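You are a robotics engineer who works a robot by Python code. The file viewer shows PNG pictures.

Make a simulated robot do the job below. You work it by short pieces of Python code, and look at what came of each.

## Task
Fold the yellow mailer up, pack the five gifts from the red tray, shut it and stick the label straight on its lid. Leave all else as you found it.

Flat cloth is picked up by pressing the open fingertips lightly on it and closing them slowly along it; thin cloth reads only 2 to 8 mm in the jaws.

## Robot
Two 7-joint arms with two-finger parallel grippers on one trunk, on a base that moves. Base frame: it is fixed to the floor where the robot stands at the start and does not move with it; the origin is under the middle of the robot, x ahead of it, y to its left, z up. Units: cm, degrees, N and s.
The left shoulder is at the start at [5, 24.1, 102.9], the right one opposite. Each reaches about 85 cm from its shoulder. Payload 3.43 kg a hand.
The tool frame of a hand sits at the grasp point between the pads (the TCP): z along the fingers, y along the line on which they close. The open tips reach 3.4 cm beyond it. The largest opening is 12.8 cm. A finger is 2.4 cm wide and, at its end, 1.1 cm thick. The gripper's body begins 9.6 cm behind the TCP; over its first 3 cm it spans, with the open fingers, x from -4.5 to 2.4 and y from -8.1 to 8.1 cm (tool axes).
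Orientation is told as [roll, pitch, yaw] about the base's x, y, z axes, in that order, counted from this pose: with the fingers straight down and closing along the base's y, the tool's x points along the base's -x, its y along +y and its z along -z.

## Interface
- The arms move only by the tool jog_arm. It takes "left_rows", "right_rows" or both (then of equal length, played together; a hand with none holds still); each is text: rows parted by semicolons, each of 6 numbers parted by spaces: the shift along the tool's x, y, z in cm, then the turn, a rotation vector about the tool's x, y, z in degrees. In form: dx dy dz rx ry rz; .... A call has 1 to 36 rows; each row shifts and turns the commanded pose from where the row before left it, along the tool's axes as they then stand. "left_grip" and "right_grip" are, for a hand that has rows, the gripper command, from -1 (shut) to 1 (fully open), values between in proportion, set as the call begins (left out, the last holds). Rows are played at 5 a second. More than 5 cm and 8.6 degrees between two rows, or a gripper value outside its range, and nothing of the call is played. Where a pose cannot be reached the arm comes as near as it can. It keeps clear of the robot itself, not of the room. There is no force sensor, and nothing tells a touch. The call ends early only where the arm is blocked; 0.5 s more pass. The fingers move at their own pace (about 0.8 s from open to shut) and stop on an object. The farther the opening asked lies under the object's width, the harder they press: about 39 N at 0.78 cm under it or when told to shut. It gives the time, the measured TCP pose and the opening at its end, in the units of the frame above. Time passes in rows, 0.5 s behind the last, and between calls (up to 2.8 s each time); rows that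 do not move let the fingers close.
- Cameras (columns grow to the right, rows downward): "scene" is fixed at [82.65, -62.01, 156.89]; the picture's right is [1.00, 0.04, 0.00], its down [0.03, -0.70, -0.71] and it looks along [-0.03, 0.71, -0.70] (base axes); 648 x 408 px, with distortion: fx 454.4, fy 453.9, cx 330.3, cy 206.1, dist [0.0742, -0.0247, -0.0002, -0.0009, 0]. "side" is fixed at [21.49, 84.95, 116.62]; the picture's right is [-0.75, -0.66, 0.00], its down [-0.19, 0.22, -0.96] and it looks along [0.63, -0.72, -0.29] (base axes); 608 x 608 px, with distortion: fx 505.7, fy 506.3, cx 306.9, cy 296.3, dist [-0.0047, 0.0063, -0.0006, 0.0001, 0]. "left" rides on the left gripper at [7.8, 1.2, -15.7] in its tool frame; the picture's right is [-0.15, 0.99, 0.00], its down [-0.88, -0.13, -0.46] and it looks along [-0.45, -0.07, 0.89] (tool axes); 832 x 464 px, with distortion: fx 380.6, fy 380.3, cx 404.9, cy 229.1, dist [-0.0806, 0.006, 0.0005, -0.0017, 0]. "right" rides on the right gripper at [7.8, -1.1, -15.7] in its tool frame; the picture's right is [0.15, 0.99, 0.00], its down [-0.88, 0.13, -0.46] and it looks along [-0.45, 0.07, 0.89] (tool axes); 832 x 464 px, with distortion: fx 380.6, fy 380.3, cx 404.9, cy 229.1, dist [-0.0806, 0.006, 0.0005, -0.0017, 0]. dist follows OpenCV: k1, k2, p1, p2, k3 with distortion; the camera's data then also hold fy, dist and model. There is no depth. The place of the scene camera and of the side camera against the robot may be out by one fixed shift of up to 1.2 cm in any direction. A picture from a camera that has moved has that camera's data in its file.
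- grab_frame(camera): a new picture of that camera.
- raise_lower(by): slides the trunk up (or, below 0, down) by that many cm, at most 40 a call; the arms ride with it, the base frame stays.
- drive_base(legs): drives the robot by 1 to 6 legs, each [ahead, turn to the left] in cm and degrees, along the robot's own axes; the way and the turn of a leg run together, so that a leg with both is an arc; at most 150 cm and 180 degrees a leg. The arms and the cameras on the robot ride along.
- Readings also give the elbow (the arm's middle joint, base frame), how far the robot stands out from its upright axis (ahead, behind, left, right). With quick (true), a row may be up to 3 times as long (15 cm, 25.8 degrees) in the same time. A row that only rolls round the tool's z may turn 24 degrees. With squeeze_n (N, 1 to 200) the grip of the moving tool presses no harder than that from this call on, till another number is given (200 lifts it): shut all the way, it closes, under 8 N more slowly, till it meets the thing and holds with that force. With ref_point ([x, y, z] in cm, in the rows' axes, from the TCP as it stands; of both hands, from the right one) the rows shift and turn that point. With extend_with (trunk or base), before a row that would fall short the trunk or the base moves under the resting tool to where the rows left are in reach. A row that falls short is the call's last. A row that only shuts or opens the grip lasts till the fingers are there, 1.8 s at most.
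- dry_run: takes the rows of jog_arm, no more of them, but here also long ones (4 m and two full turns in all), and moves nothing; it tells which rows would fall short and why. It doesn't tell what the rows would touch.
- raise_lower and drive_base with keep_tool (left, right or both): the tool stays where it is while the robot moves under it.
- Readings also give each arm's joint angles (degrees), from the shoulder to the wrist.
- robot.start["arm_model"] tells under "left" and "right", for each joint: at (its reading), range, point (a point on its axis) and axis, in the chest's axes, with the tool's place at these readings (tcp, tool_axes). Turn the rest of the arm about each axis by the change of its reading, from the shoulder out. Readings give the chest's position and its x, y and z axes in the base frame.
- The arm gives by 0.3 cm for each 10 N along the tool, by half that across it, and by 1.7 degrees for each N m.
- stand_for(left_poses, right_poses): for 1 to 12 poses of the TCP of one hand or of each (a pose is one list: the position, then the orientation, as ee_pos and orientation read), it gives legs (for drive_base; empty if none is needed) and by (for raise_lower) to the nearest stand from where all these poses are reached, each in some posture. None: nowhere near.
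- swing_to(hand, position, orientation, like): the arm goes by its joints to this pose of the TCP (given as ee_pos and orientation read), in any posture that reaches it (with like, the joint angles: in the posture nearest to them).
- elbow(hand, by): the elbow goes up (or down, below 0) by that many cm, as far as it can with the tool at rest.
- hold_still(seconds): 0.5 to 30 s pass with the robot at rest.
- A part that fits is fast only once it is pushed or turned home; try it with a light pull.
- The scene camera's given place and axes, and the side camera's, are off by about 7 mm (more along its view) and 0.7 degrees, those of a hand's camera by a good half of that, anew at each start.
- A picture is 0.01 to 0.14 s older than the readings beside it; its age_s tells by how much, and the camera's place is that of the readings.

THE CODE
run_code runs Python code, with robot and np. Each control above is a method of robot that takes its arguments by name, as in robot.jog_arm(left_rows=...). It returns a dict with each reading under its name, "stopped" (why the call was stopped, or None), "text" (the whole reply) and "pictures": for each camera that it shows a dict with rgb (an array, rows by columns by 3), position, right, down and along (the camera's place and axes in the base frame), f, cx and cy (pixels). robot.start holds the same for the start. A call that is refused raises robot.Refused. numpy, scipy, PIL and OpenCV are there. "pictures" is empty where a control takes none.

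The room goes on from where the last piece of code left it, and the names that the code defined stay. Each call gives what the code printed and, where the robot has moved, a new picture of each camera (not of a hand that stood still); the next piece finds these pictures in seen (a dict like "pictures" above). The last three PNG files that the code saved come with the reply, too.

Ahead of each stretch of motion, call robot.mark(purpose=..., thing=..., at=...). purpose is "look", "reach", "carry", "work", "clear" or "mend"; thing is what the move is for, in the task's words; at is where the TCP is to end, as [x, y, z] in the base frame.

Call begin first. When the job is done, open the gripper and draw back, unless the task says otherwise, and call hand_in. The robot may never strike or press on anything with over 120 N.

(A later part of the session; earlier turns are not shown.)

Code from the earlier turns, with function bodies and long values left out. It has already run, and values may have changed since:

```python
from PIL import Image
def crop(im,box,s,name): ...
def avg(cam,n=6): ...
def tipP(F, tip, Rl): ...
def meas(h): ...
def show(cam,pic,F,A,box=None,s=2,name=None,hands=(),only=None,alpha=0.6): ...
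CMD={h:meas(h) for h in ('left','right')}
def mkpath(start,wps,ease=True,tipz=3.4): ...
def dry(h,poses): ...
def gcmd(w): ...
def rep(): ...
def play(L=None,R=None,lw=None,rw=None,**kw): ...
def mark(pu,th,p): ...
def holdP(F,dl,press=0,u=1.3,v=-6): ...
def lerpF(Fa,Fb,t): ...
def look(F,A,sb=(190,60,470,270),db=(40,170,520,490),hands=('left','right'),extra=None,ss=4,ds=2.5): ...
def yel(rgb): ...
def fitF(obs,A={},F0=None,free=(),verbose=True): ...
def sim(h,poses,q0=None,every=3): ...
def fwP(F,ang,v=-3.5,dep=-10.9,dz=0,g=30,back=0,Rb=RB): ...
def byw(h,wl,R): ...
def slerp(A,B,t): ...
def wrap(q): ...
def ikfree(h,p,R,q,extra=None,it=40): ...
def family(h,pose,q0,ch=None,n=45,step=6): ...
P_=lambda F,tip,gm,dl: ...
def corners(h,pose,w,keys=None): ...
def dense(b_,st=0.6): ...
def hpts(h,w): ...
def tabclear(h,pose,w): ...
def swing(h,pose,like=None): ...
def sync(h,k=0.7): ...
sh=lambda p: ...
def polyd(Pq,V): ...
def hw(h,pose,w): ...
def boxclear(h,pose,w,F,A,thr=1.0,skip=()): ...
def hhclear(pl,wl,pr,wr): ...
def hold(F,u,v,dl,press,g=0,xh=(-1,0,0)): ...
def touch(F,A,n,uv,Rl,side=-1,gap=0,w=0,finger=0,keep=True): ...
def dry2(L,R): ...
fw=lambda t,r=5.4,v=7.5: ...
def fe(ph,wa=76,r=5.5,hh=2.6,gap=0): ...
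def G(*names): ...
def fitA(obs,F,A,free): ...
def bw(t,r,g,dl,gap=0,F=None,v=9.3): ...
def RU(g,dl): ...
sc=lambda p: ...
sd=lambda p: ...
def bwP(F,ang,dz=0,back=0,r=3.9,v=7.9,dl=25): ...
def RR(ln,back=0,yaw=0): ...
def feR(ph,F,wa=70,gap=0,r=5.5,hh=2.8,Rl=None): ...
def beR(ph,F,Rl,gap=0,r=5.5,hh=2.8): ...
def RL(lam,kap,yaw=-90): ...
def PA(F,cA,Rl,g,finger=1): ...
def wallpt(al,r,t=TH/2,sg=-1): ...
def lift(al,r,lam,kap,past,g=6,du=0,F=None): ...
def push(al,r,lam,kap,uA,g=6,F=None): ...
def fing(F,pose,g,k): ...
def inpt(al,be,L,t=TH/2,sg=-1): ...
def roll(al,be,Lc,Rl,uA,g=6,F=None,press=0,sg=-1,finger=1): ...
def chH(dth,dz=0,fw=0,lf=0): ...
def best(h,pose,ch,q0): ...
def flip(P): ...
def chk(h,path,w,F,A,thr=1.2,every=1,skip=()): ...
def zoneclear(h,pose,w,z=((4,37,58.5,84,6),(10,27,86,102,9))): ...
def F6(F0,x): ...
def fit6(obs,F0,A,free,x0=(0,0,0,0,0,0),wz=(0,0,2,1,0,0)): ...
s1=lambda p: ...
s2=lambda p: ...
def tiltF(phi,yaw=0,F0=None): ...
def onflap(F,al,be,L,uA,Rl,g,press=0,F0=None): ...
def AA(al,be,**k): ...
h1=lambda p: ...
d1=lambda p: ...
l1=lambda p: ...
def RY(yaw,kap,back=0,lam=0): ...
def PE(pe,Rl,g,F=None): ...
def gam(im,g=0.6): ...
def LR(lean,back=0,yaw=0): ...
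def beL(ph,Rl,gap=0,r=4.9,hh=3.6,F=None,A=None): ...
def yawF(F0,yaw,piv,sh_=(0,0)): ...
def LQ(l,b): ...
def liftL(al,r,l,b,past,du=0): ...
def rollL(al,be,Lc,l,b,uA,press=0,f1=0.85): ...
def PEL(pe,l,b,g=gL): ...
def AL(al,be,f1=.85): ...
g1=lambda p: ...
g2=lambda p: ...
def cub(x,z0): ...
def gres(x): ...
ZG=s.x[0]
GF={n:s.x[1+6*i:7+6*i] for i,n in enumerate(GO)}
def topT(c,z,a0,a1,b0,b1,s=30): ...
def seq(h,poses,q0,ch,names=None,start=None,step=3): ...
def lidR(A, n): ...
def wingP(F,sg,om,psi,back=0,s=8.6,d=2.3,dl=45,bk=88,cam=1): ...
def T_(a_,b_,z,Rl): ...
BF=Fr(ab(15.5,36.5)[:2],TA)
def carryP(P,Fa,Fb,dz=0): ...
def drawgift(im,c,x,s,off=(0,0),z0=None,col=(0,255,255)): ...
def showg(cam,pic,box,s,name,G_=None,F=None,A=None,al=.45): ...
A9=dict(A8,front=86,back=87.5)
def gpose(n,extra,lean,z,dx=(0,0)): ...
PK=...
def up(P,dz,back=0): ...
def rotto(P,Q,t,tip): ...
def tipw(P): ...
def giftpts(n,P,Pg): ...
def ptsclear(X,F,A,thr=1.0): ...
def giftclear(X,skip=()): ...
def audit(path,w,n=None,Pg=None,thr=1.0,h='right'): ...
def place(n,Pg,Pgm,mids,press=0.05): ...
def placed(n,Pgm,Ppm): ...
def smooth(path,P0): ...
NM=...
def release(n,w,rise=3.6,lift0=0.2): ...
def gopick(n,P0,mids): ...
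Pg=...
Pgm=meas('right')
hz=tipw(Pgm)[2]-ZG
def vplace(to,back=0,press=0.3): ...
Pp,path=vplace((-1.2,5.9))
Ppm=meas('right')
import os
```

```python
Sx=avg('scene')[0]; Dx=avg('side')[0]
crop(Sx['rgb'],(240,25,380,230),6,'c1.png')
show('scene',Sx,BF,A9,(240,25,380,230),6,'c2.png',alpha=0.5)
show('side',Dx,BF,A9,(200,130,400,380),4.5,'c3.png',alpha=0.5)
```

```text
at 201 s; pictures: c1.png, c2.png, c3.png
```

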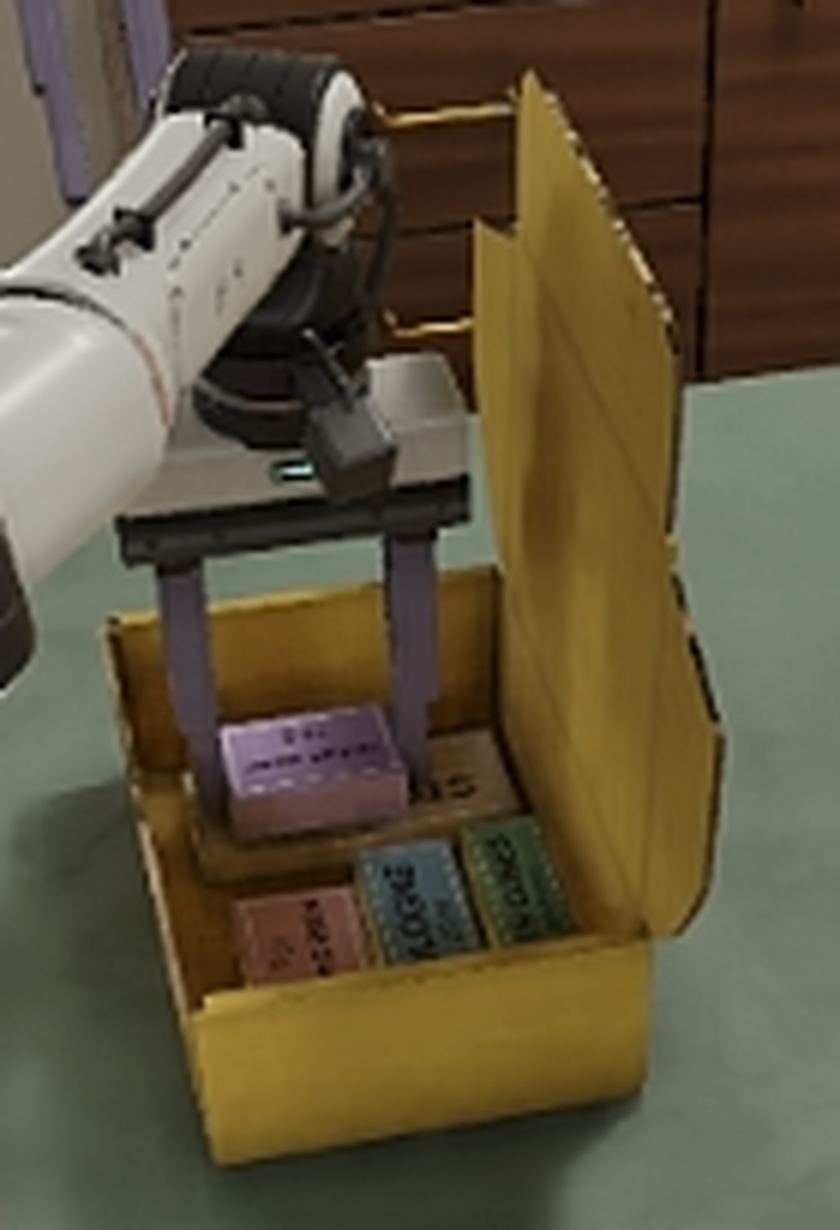

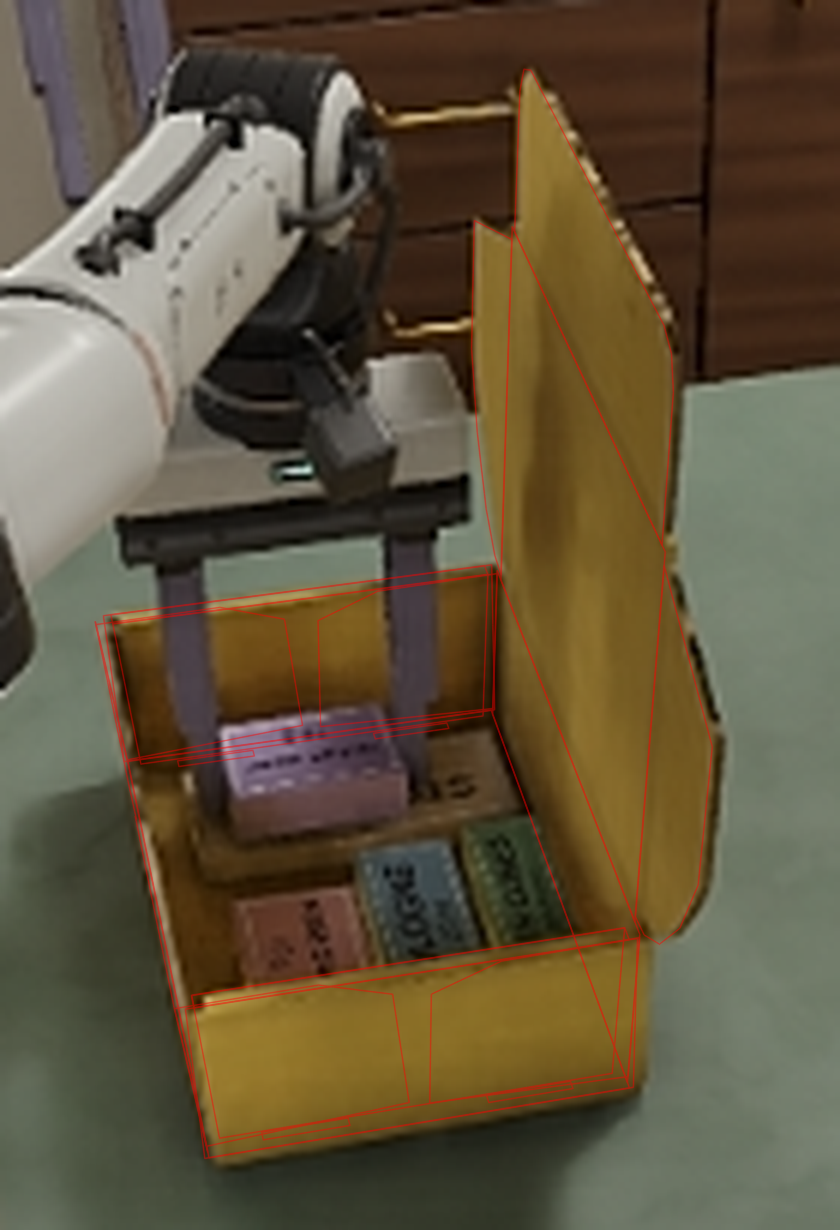

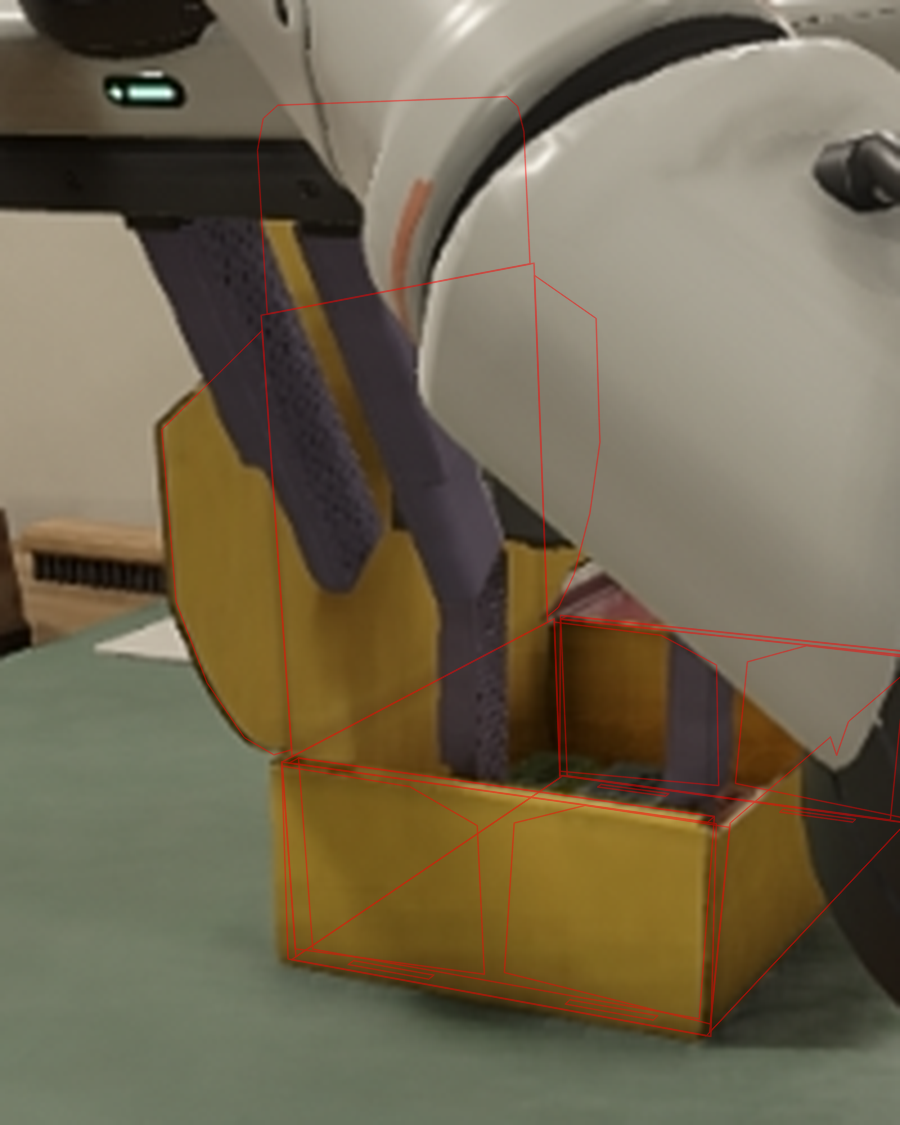

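```python
A9['front']=88.5
GF['violet']=placed('violet',Pgm,Ppm)[0]
def WP(sg,om,psi,back=0,F=None,**k): return wingP(F or BF,sg,om,psi,back,cam=-1,dl=32,bk=87.5,**k)
Pl=up(CMD['right'],0.1); Pu=up(Pl,0,3.8)
Rpre=WP(-1,0,0,6.0); Lpre=WP(1,0,0,6.0)
print(BF.l(tipw(Rpre)),BF.l(tipw(Lpre)))
wpR=[(*Pu,2.2),(*rotto(Pu,Rpre,0.15,BF.w([-1.2,1.0,11])),3.8,8.5),(*rotto(Pu,Rpre,0.7,BF.w([0.5,-12,19])),4.0,8.5),(*rotto(Pu,Rpre,1,BF.w([5.5,-17.3,23.0])),3.2,8.5),(*Rpre,1.8)]
pR=[Pl]*3+mkpath(Pl,wpR)
pL=mkpath(CMD['left'],[(*rotto(CMD['left'],Lpre,0.8,BF.w([5.0,19.0,22.5])),2.0),(*Lpre,1.5)])
print(len(pR),len(pL))
chk('right',pR,7.9,BF,A9,1.5); print('--'); chk('right',pR[-8:],2.6,BF,A9,1.5); print('--'); chk('left',pL,2.4,BF,A9,1.5)
qR=sim('right',pR,every=4); qL=sim('left',pL,every=4)
for psi in (38,44,50):
    print('psi',psi)
    for h,sg,q0 in (('left',1,qL),('right',-1,qR)):
        ps=[WP(sg,0,0,b) for b in (6,3,0)]+[WP(sg,o,0) for o in np.linspace(0,96,13)[1:]]+[WP(sg,96,p) for p in np.linspace(0,psi,8)[1:]]
        sim(h,ps,q0,every=7)
    print(hhclear(WP(1,96,psi),0.3,WP(-1,96,psi),0.3))
```

```text
[  8.76 -16.48  20.78] [ 8.76 16.48 20.78]
17 11
0 [-1.2  5.9  1.5] {'floor': (1.5, 'tipp'), 'front': (1.2, 'finp')} (1.7, 'tipp')
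1 [-1.2  5.9  1.5] {'floor': (1.5, 'tipp'), 'front': (1.2, 'finp')} (1.7, 'tipp')
2 [-1.2  5.9  1.5] {'floor': (1.5, 'tipp'), 'front': (1.2, 'finp')} (1.7, 'tipp')
3 [-1.2  5.9  2.5] {'front': (1.3, 'finp')} (2.8, 'tipm')
12 [  3.4 -15.1  21.3] {'wingR': (0.5, 'tipm')} (20.8, 'tipm')
--
6 [  8.1 -16.7  21.3] {'wingR': (1.0, 'tipm')} (20.7, 'tipm')
7 [  8.8 -16.5  20.8] {'wingR': (1.2, 'tipm')} (20.3, 'tipm')
--
9 [ 8.2 16.8 21. ] {'wingL': (1.0, 'tipp')} (20.5, 'tipp')
10 [ 8.8 16.5 20.8] {'wingL': (1.1, 'tipp')} (20.3, 'tipp')
0 [  96.   -1. -101.   65.  100.  -83.  -25.] elb [ 36. -22.   3.] wr [50.  4. -0.] 0.0 0.0
4 [ 99.  -0. -99.  65. 102. -86. -26.] elb [ 36. -22.   5.] wr [50.  4.  3.] 0.0 0.0
8 [104.  24. -90.  79. 109. -88. -33.] elb [ 33. -35.   7.] wr [ 51. -11.  12.] 0.0 0.0
12 [104.  37. -83.  65. 119. -96. -55.] elb [ 30. -41.   6.] wr [ 56. -29.  16.] 0.0 0.0
16 [ 102.   27.  -83.   39.  119. -100.  -69.] elb [ 33. -37.   6.] wr [ 61. -32.  15.] 0.0 0.0
0 [  71.   51.  -38.   87.  106. -106.  -50.] elb [25. 48. -5.] wr [48. 39. 12.] 0.0 0.0
4 [  82.   37.  -44.   69.   99. -110.  -52.] elb [31. 42. -2.] wr [54. 34. 15.] 0.0 0.0
8 [  90.   25.  -48.   49.   93. -109.  -60.] elb [34. 36.  1.] wr [60. 30. 15.] 0.0 0.0
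10 [  92.   20.  -50.   41.   91. -108.  -63.] elb [35. 34.  2.] wr [61. 29. 15.] 0.0 0.0
psi 38
0 [  92.   20.  -50.   41.   91. -108.  -63.] elb [35. 34.  2.] wr [61. 29. 15.] 0.0 0.0
7 [ 77.  33. -51.  88.  79. -91.  -2.] elb [31. 40. -5.] wr [51. 22. 10.] 0.0 0.0
14 [  83.   19.  -62.   95.   55. -107.   67.] elb [35. 33. -3.] wr [45.  8. 10.] 0.0 0.0
21 [  71.   29.  -85.  131.    6. -106.   92.] elb [32. 37. -9.] wr [28.  8. -6.] 0.0 0.0
0 [ 102.   27.  -83.   39.  119. -100.  -69.] elb [ 33. -37.   6.] wr [ 61. -32.  15.] 0.0 0.0
7 [103.  45. -91.  88. 104. -69.  -6.] elb [ 28. -45.   5.] wr [ 50. -25.  10.] 0.0 0.0
14 [ 114.   29. -101.   98.   82.  -80.   75.] elb [ 31. -38.  11.] wr [ 45. -11.  10.] 0.0 0.0
21 [ 107.   29. -119.  135.   23.  -94.  123.] elb [ 32. -38.   7.] wr [ 28. -11.  -6.] 0.0 0.0
(6.6, 'body', 'body')
psi 44
0 [  92.   20.  -50.   41.   91. -108.  -63.] elb [35. 34.  2.] wr [61. 29. 15.] 0.0 0.0
7 [ 77.  33. -51.  88.  79. -91.  -2.] elb [31. 40. -5.] wr [51. 22. 10.] 0.0 0.0
14 [  83.   19.  -62.   95.   55. -107.   67.] elb [35. 33. -3.] wr [45.  8. 10.] 0.0 0.0
21 [  69.   29.  -92.  132.   -5. -106.   96.] elb [ 31.  37. -10.] wr [27.  8. -9.] 0.0 0.0
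0 [ 102.   27.  -83.   39.  119. -100.  -69.] elb [ 33. -37.   6.] wr [ 61. -32.  15.] 0.0 0.0
7 [103.  45. -91.  88. 104. -69.  -6.] elb [ 28. -45.   5.] wr [ 50. -25.  10.] 0.0 0.0
14 [ 114.   29. -101.   98.   82.  -80.   75.] elb [ 31. -38.  11.] wr [ 45. -11.  10.] 0.0 0.0
21 [ 103.   26. -124.  135.   13. -100.  128.] elb [ 33. -36.   6.] wr [ 27. -11.  -9.] 0.0 0.0
(6.6, 'body', 'body')
psi 50
0 [  92.   20.  -50.   41.   91. -108.  -63.] elb [35. 34.  2.] wr [61. 29. 15.] 0.0 0.0
7 [ 77.  33. -51.  88.  79. -91.  -2.] elb [31. 40. -5.] wr [51. 22. 10.] 0.0 0.0
14 [  83.   19.  -62.   95.   55. -107.   67.] elb [35. 33. -3.] wr [45.  8. 10.] 0.0 0.0
21 [  67.   29.  -98.  131.  -16. -106.   99.] elb [ 31.  37. -11.] wr [ 25.   8. -13.] 0.0 0.0
0 [ 102.   27.  -83.   39.  119. -100.  -69.] elb [ 33. -37.   6.] wr [ 61. -32.  15.] 0.0 0.0
7 [103.  45. -91.  88. 104. -69.  -6.] elb [ 28. -45.   5.] wr [ 50. -25.  10.] 0.0 0.0
14 [ 114.   29. -101.   98.   82.  -80.   75.] elb [ 31. -38.  11.] wr [ 45. -11.  10.] 0.0 0.0
21 [ 100.   23. -130.  134.    4. -107.  132.] elb [ 34. -35.   4.] wr [ 25. -11. -13.] 0.0 0.0
(6.6, 'body', 'body')
at 201 s; pictures: none, as the robot has not moved
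```

```python
r=release('violet',7.9,rise=3.8,lift0=0.0)
```

```text
["right joints allow a turn about the tool's z of: [200.0, -140.0]"]
left meas [ 60.16  44.51 106.16] dev [ 0.13 -0.03  0.07] rot [-0.1  -0.03 -0.2 ] w 2.37 q [  70.   53.  -37.   89.  107. -106.  -51.] elb [31.63, 59.61, 108.99]
right meas [69.14 24.81 94.51] dev [0.14 0.14 0.62] rot [ 0.94  0.36 -0.2 ] w 7.92 q [100.   0. -99.  65. 104. -86. -26.] elb [61.74, -4.55, 119.25]
t 203.1 chest z 114.09
at 203 s; pictures: scene, right, side
```

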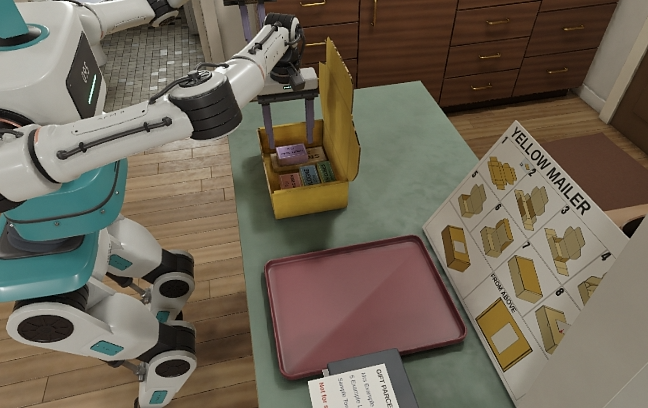

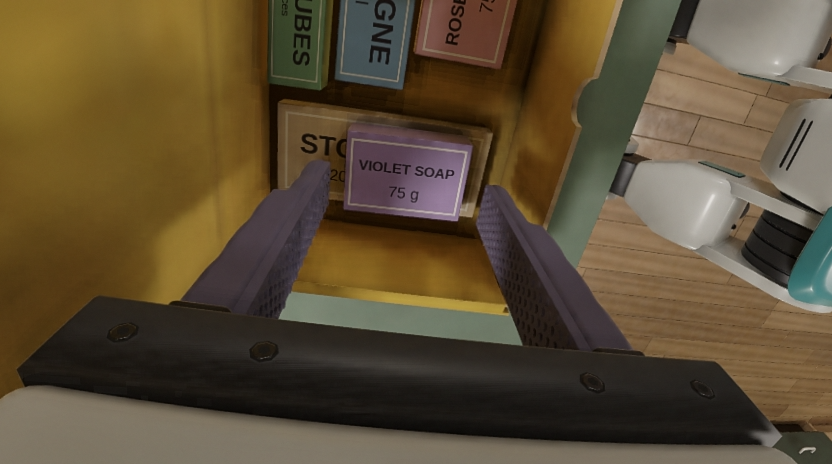

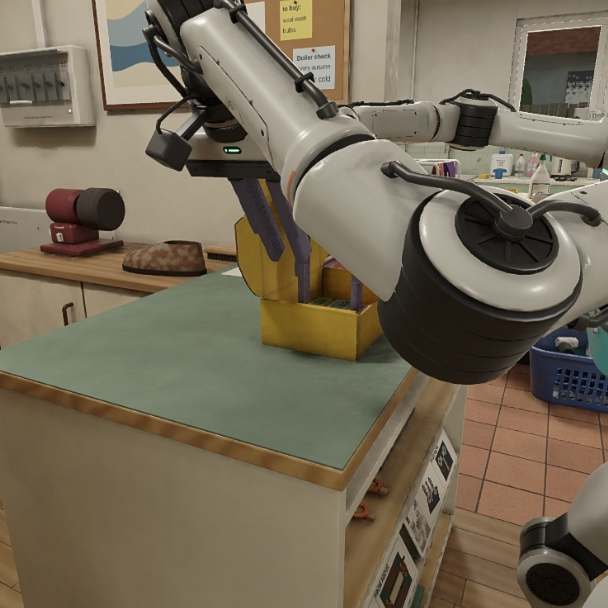

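```python
P0=CMD['right']; Rpre=WP(-1,0,0,6.5); Lpre=WP(1,0,0,6.5); Rg=WP(-1,0,0); Lg=WP(1,0,0)
wpR=[(*rotto(P0,Rpre,0.15,BF.w([-1.0,1.5,11])),3.4,8.5),(*rotto(P0,Rpre,0.7,BF.w([1.0,-12,19])),4.0,8.5),(*rotto(P0,Rpre,1,BF.w([6.0,-17.8,22.8])),3.2,8.5),(*WP(-1,0,0,7.3),1.8),(*Rg,1.7)]
pR=mkpath(P0,wpR)
pL=mkpath(CMD['left'],[(*rotto(CMD['left'],Lpre,0.85,BF.w([6.0,18.6,22.6])),1.6),(*WP(1,0,0,7.3),1.6),(*Lg,1.7)])
print(len(pR),len(pL))
wR=[7.9]*3+list(np.linspace(7.9,2.8,4))+[2.8]*40
chk('right',pR,wR,BF,A9,1.5); print('--'); chk('left',pL,2.4,BF,A9,1.5)
dry2(pL,pR)
```

```text
16 16
11 [  8.8 -16.4  20.7] {'wingR': (1.2, 'tipm')} (20.1, 'tipm')
12 [  8.7 -15.5  19.2] {'wingR': (1.1, 'tipm')} (18.7, 'tipm')
13 [  8.6 -14.6  17.8] {'wingR': (1.1, 'tipm')} (17.3, 'tipm')
14 [  8.6 -13.7  16.4] {'wingR': (1.1, 'tipm')} (15.9, 'tipm')
15 [  8.5 -13.3  15.7] {'wingR': (1.1, 'tipm')} (15.2, 'tipm')
--
11 [ 8.8 16.4 20.6] {'wingL': (1.0, 'tipp')} (20.1, 'tipp')
12 [ 8.7 15.5 19.2] {'wingL': (0.9, 'tipp')} (18.7, 'tipp')
13 [ 8.6 14.6 17.8] {'wingL': (0.9, 'tipp')} (17.3, 'tipp')
14 [ 8.6 13.7 16.4] {'wingL': (0.9, 'tipp')} (15.9, 'tipp')
15 [ 8.5 13.3 15.7] {'wingL': (0.9, 'tipp')} (15.2, 'tipp')
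every row is in reach
at 203 s; pictures: scene, side
```

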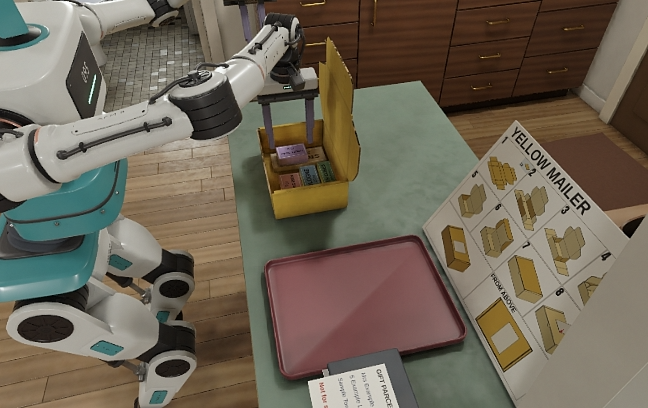

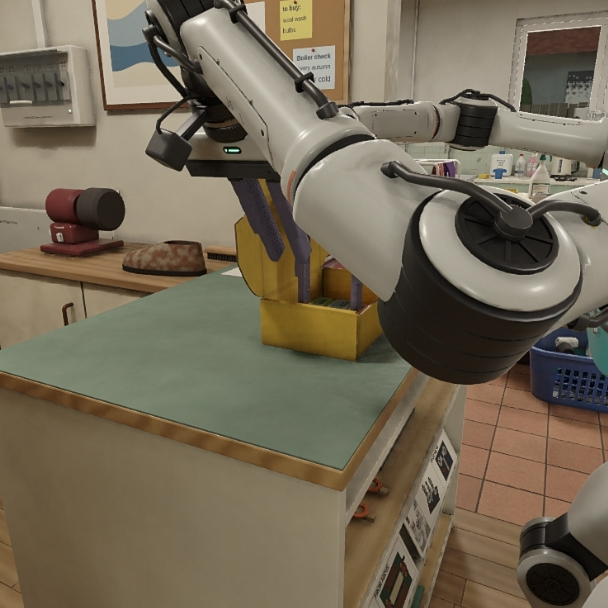

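```python
wpR=[(*rotto(P0,Rpre,0.15,BF.w([-1.0,1.5,11])),3.4,8.5),(*rotto(P0,Rpre,0.7,BF.w([1.0,-12,19])),4.0,8.5),(*rotto(P0,Rpre,1,BF.w([6.2,-17.9,22.9])),3.2,8.5),(*WP(-1,0,0,7.6),1.6),(*WP(-1,0,0,5.5),1.3),(*Rg,1.7)]
pR=mkpath(P0,wpR)
pL=mkpath(CMD['left'],[(*rotto(CMD['left'],Lpre,0.85,BF.w([6.2,18.6,22.8])),1.6),(*WP(1,0,0,7.6),1.5),(*WP(1,0,0,5.5),1.3),(*Lg,1.7)])
print(len(pR),len(pL))
wR=[7.9]*3+list(np.linspace(7.9,3.2,4))+[3.2]*40
chk('right',pR,wR,BF,A9,1.2); print('--'); chk('left',pL,3.2,BF,A9,1.2)
mark('reach',"wings of the yellow mailer's lid",Rg[0]); r=play(L=pL,R=pR,lw=3.2,rw=3.2,squeeze_n=200)
for h in ('left','right'): print(h,BF.l(tipw(meas(h))).round(2))
```

```text
17 17
--
["left joints allow a turn about the tool's z of: [110.0, -230.0]", "right joints allow a turn about the tool's z of: [250.0, -110.0]"]
left meas [ 75.97  36.09 103.85] dev [-0.06 -0.1  -0.03] rot [ 0.05 -0.29 -0.38] w 3.16 q [  86.   22.  -56.   50.   95. -100.  -60.] elb [45.41, 49.24, 113.63]
right meas [ 84.18   6.86 104.17] dev [ 0.03 -0.24  0.29] rot [ 0.6   0.2  -0.31] w 3.2 q [ 97.  30. -83.  49. 119. -92. -66.] elb [63.35, -20.4, 117.82]
t 207.7 chest z 114.35
left [ 8.46 13.22 15.67]
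right [  8.51 -13.5   16.01]
at 208 s; pictures: scene, right, left, side
```

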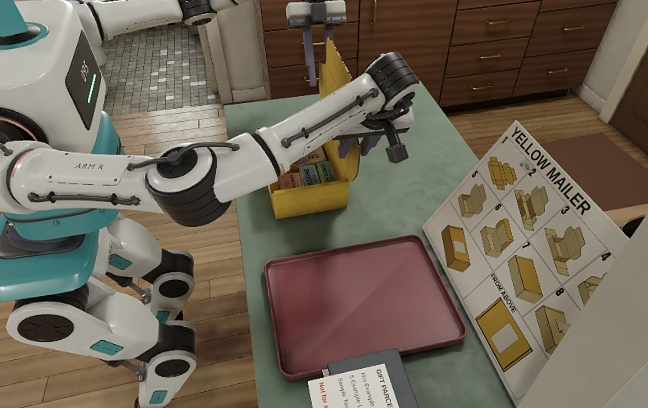

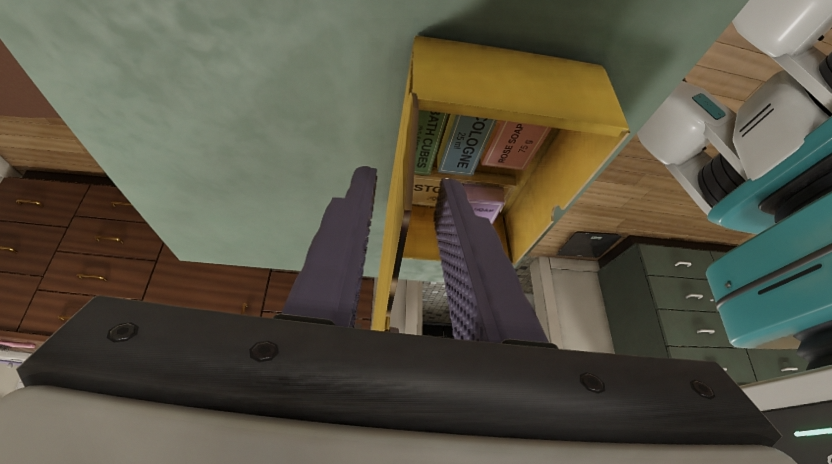

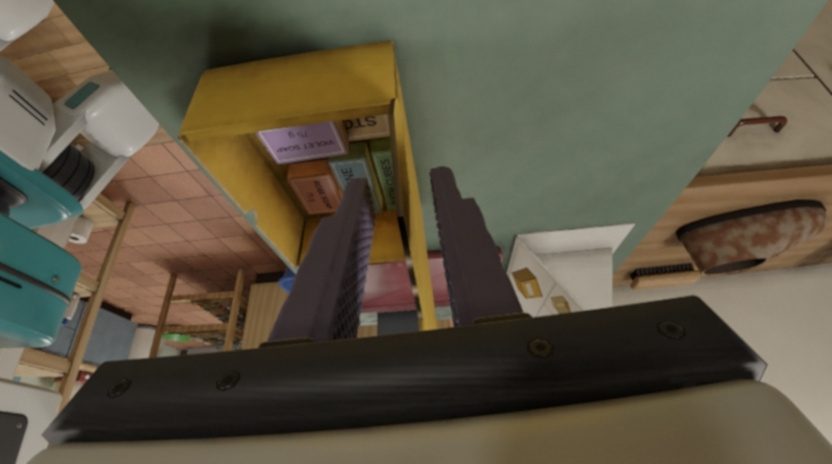

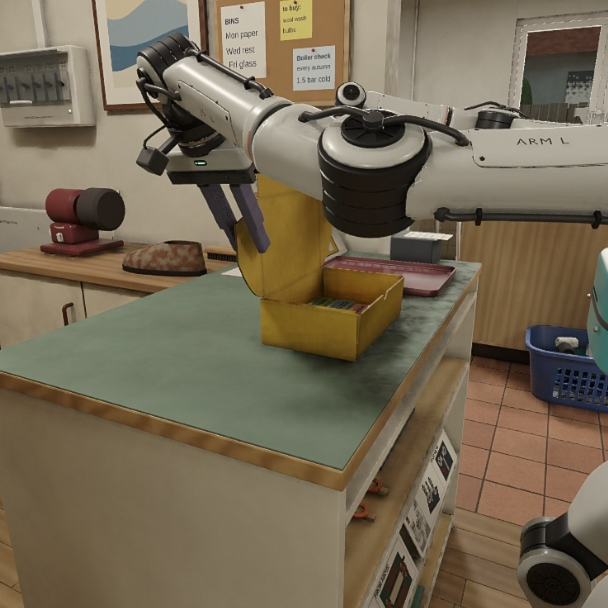

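```python
Dw=avg('side',8)[0]; Rw0=avg('right')[0]; Lw0=avg('left')[0]; Sw0=avg('scene',8)[0]
show('right',Rw0,BF,A9,(340,20,650,340),3.5,'c1.png',hands=('right',),alpha=0.5)
show('left',Lw0,BF,A9,(170,20,480,340),3.5,'c2.png',hands=('left',),alpha=0.5)
show('side',Dw,BF,A9,(180,160,470,370),4.5,'c3.png',hands=('left',),alpha=0.5);
```

```text
at 208 s; pictures: c1.png, c2.png, c3.png
```

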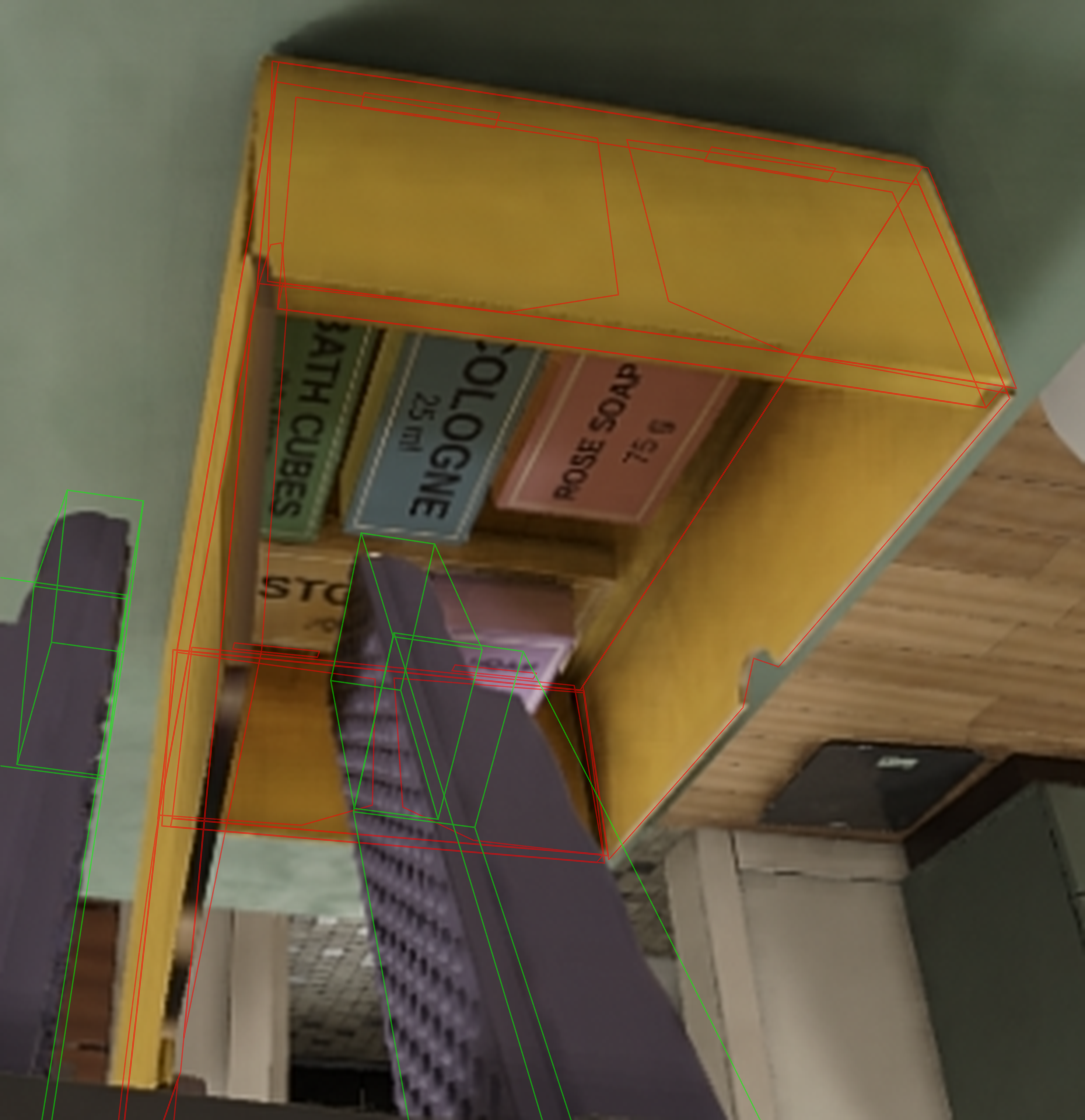

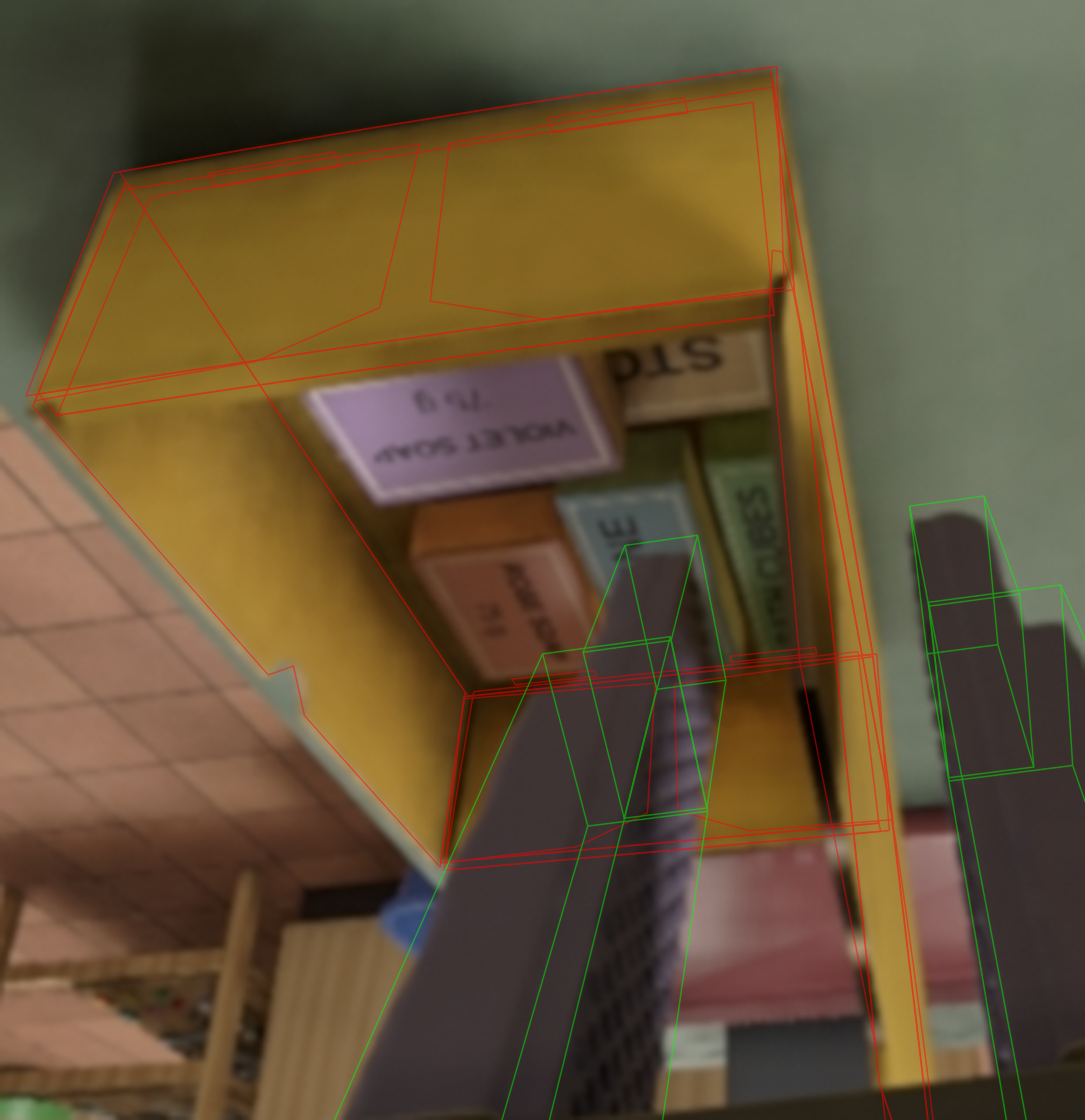

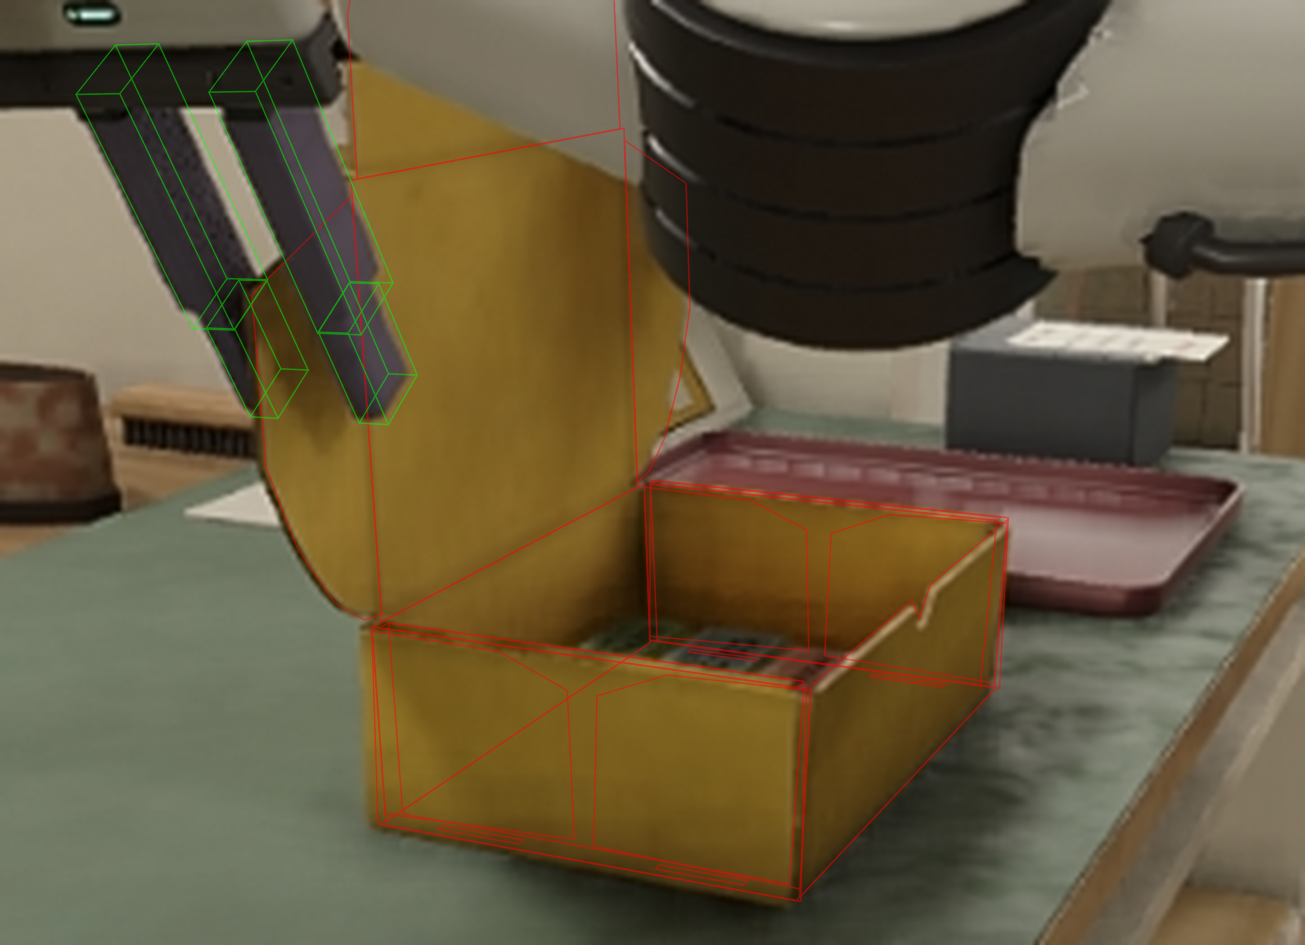

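```python
mark('work',"wings of the yellow mailer's lid",Rg[0]); r=play(L=[Lg],R=[Rg],lw=0,rw=0)
for h in ('left','right'): print(h,BF.l(tipw(meas(h))).round(2))
```

```text
["left joints allow a turn about the tool's z of: [110.0, -230.0]", "right joints allow a turn about the tool's z of: [250.0, -110.0]"]
left meas [ 75.98  36.09 103.84] dev [-0.05 -0.1  -0.04] rot [ 0.05 -0.29 -0.38] w 0.21 q [  86.   22.  -56.   50.   95. -100.  -60.] elb [45.28, 49.45, 113.75]
right meas [ 84.22   6.85 104.16] dev [ 0.07 -0.25  0.28] rot [ 0.53  0.09 -0.16] w 0.23 q [ 97.  30. -83.  49. 119. -92. -66.] elb [63.35, -20.4, 117.82]
t 208.4 chest z 114.35
left [ 8.47 13.22 15.66]
right [  8.55 -13.53  16.  ]
at 208 s; pictures: scene, right, left, side
```

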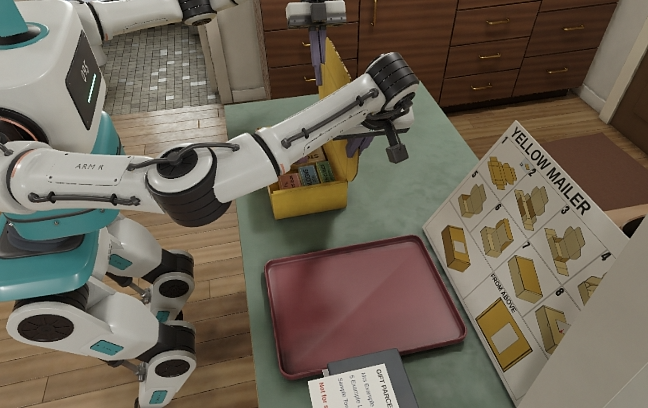

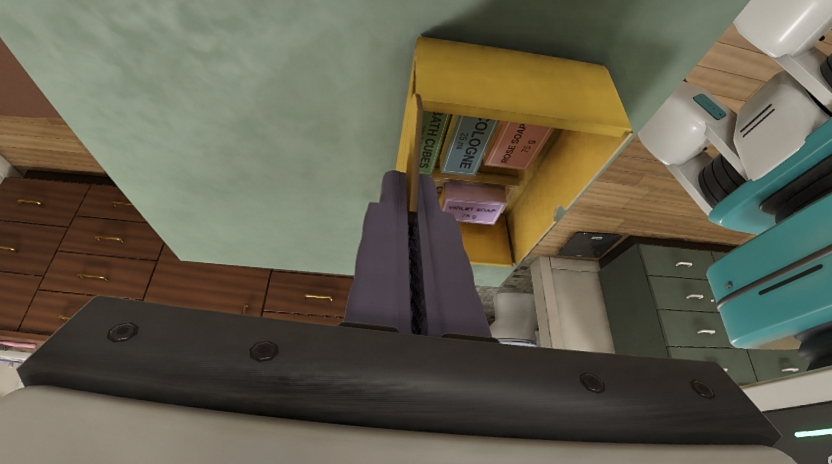

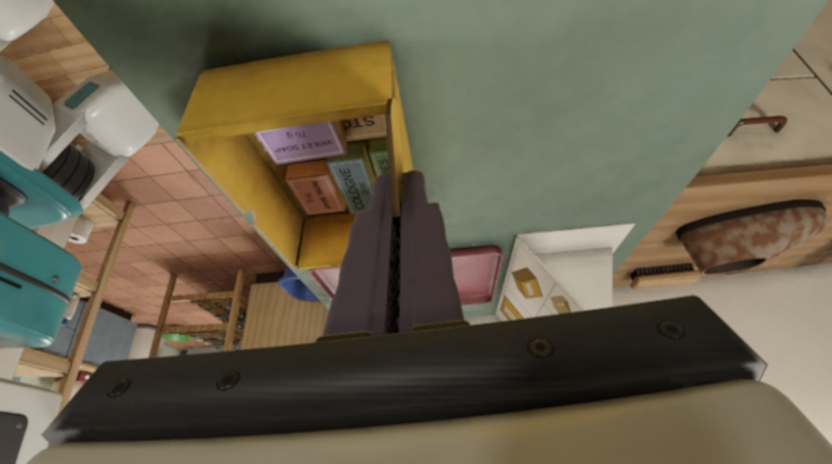

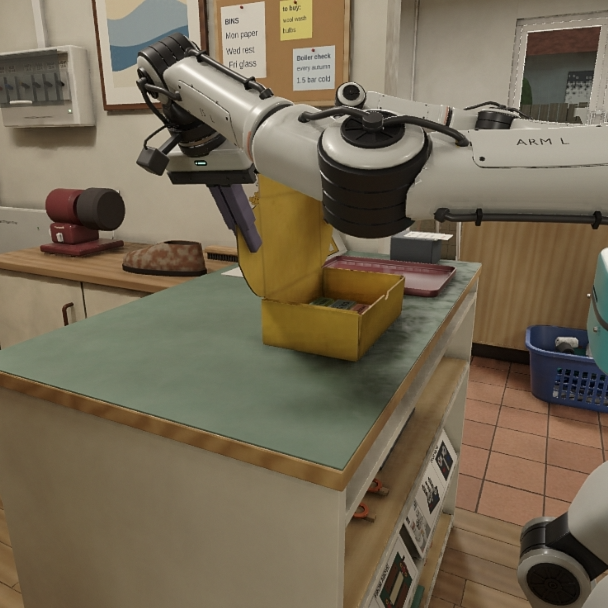

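```python
Dw1=avg('side',8)[0]; Rw1=avg('right')[0]; Lw1=avg('left')[0]; Sw1=avg('scene',8)[0]
show('right',Rw1,BF,A9,(340,20,650,340),3.5,'c1.png',alpha=0.5)
show('left',Lw1,BF,A9,(170,20,480,340),3.5,'c2.png',alpha=0.5)
show('side',Dw1,BF,A9,(220,160,420,370),5,'c3.png',alpha=0.5);
```

```text
at 208 s; pictures: c1.png, c2.png, c3.png
```

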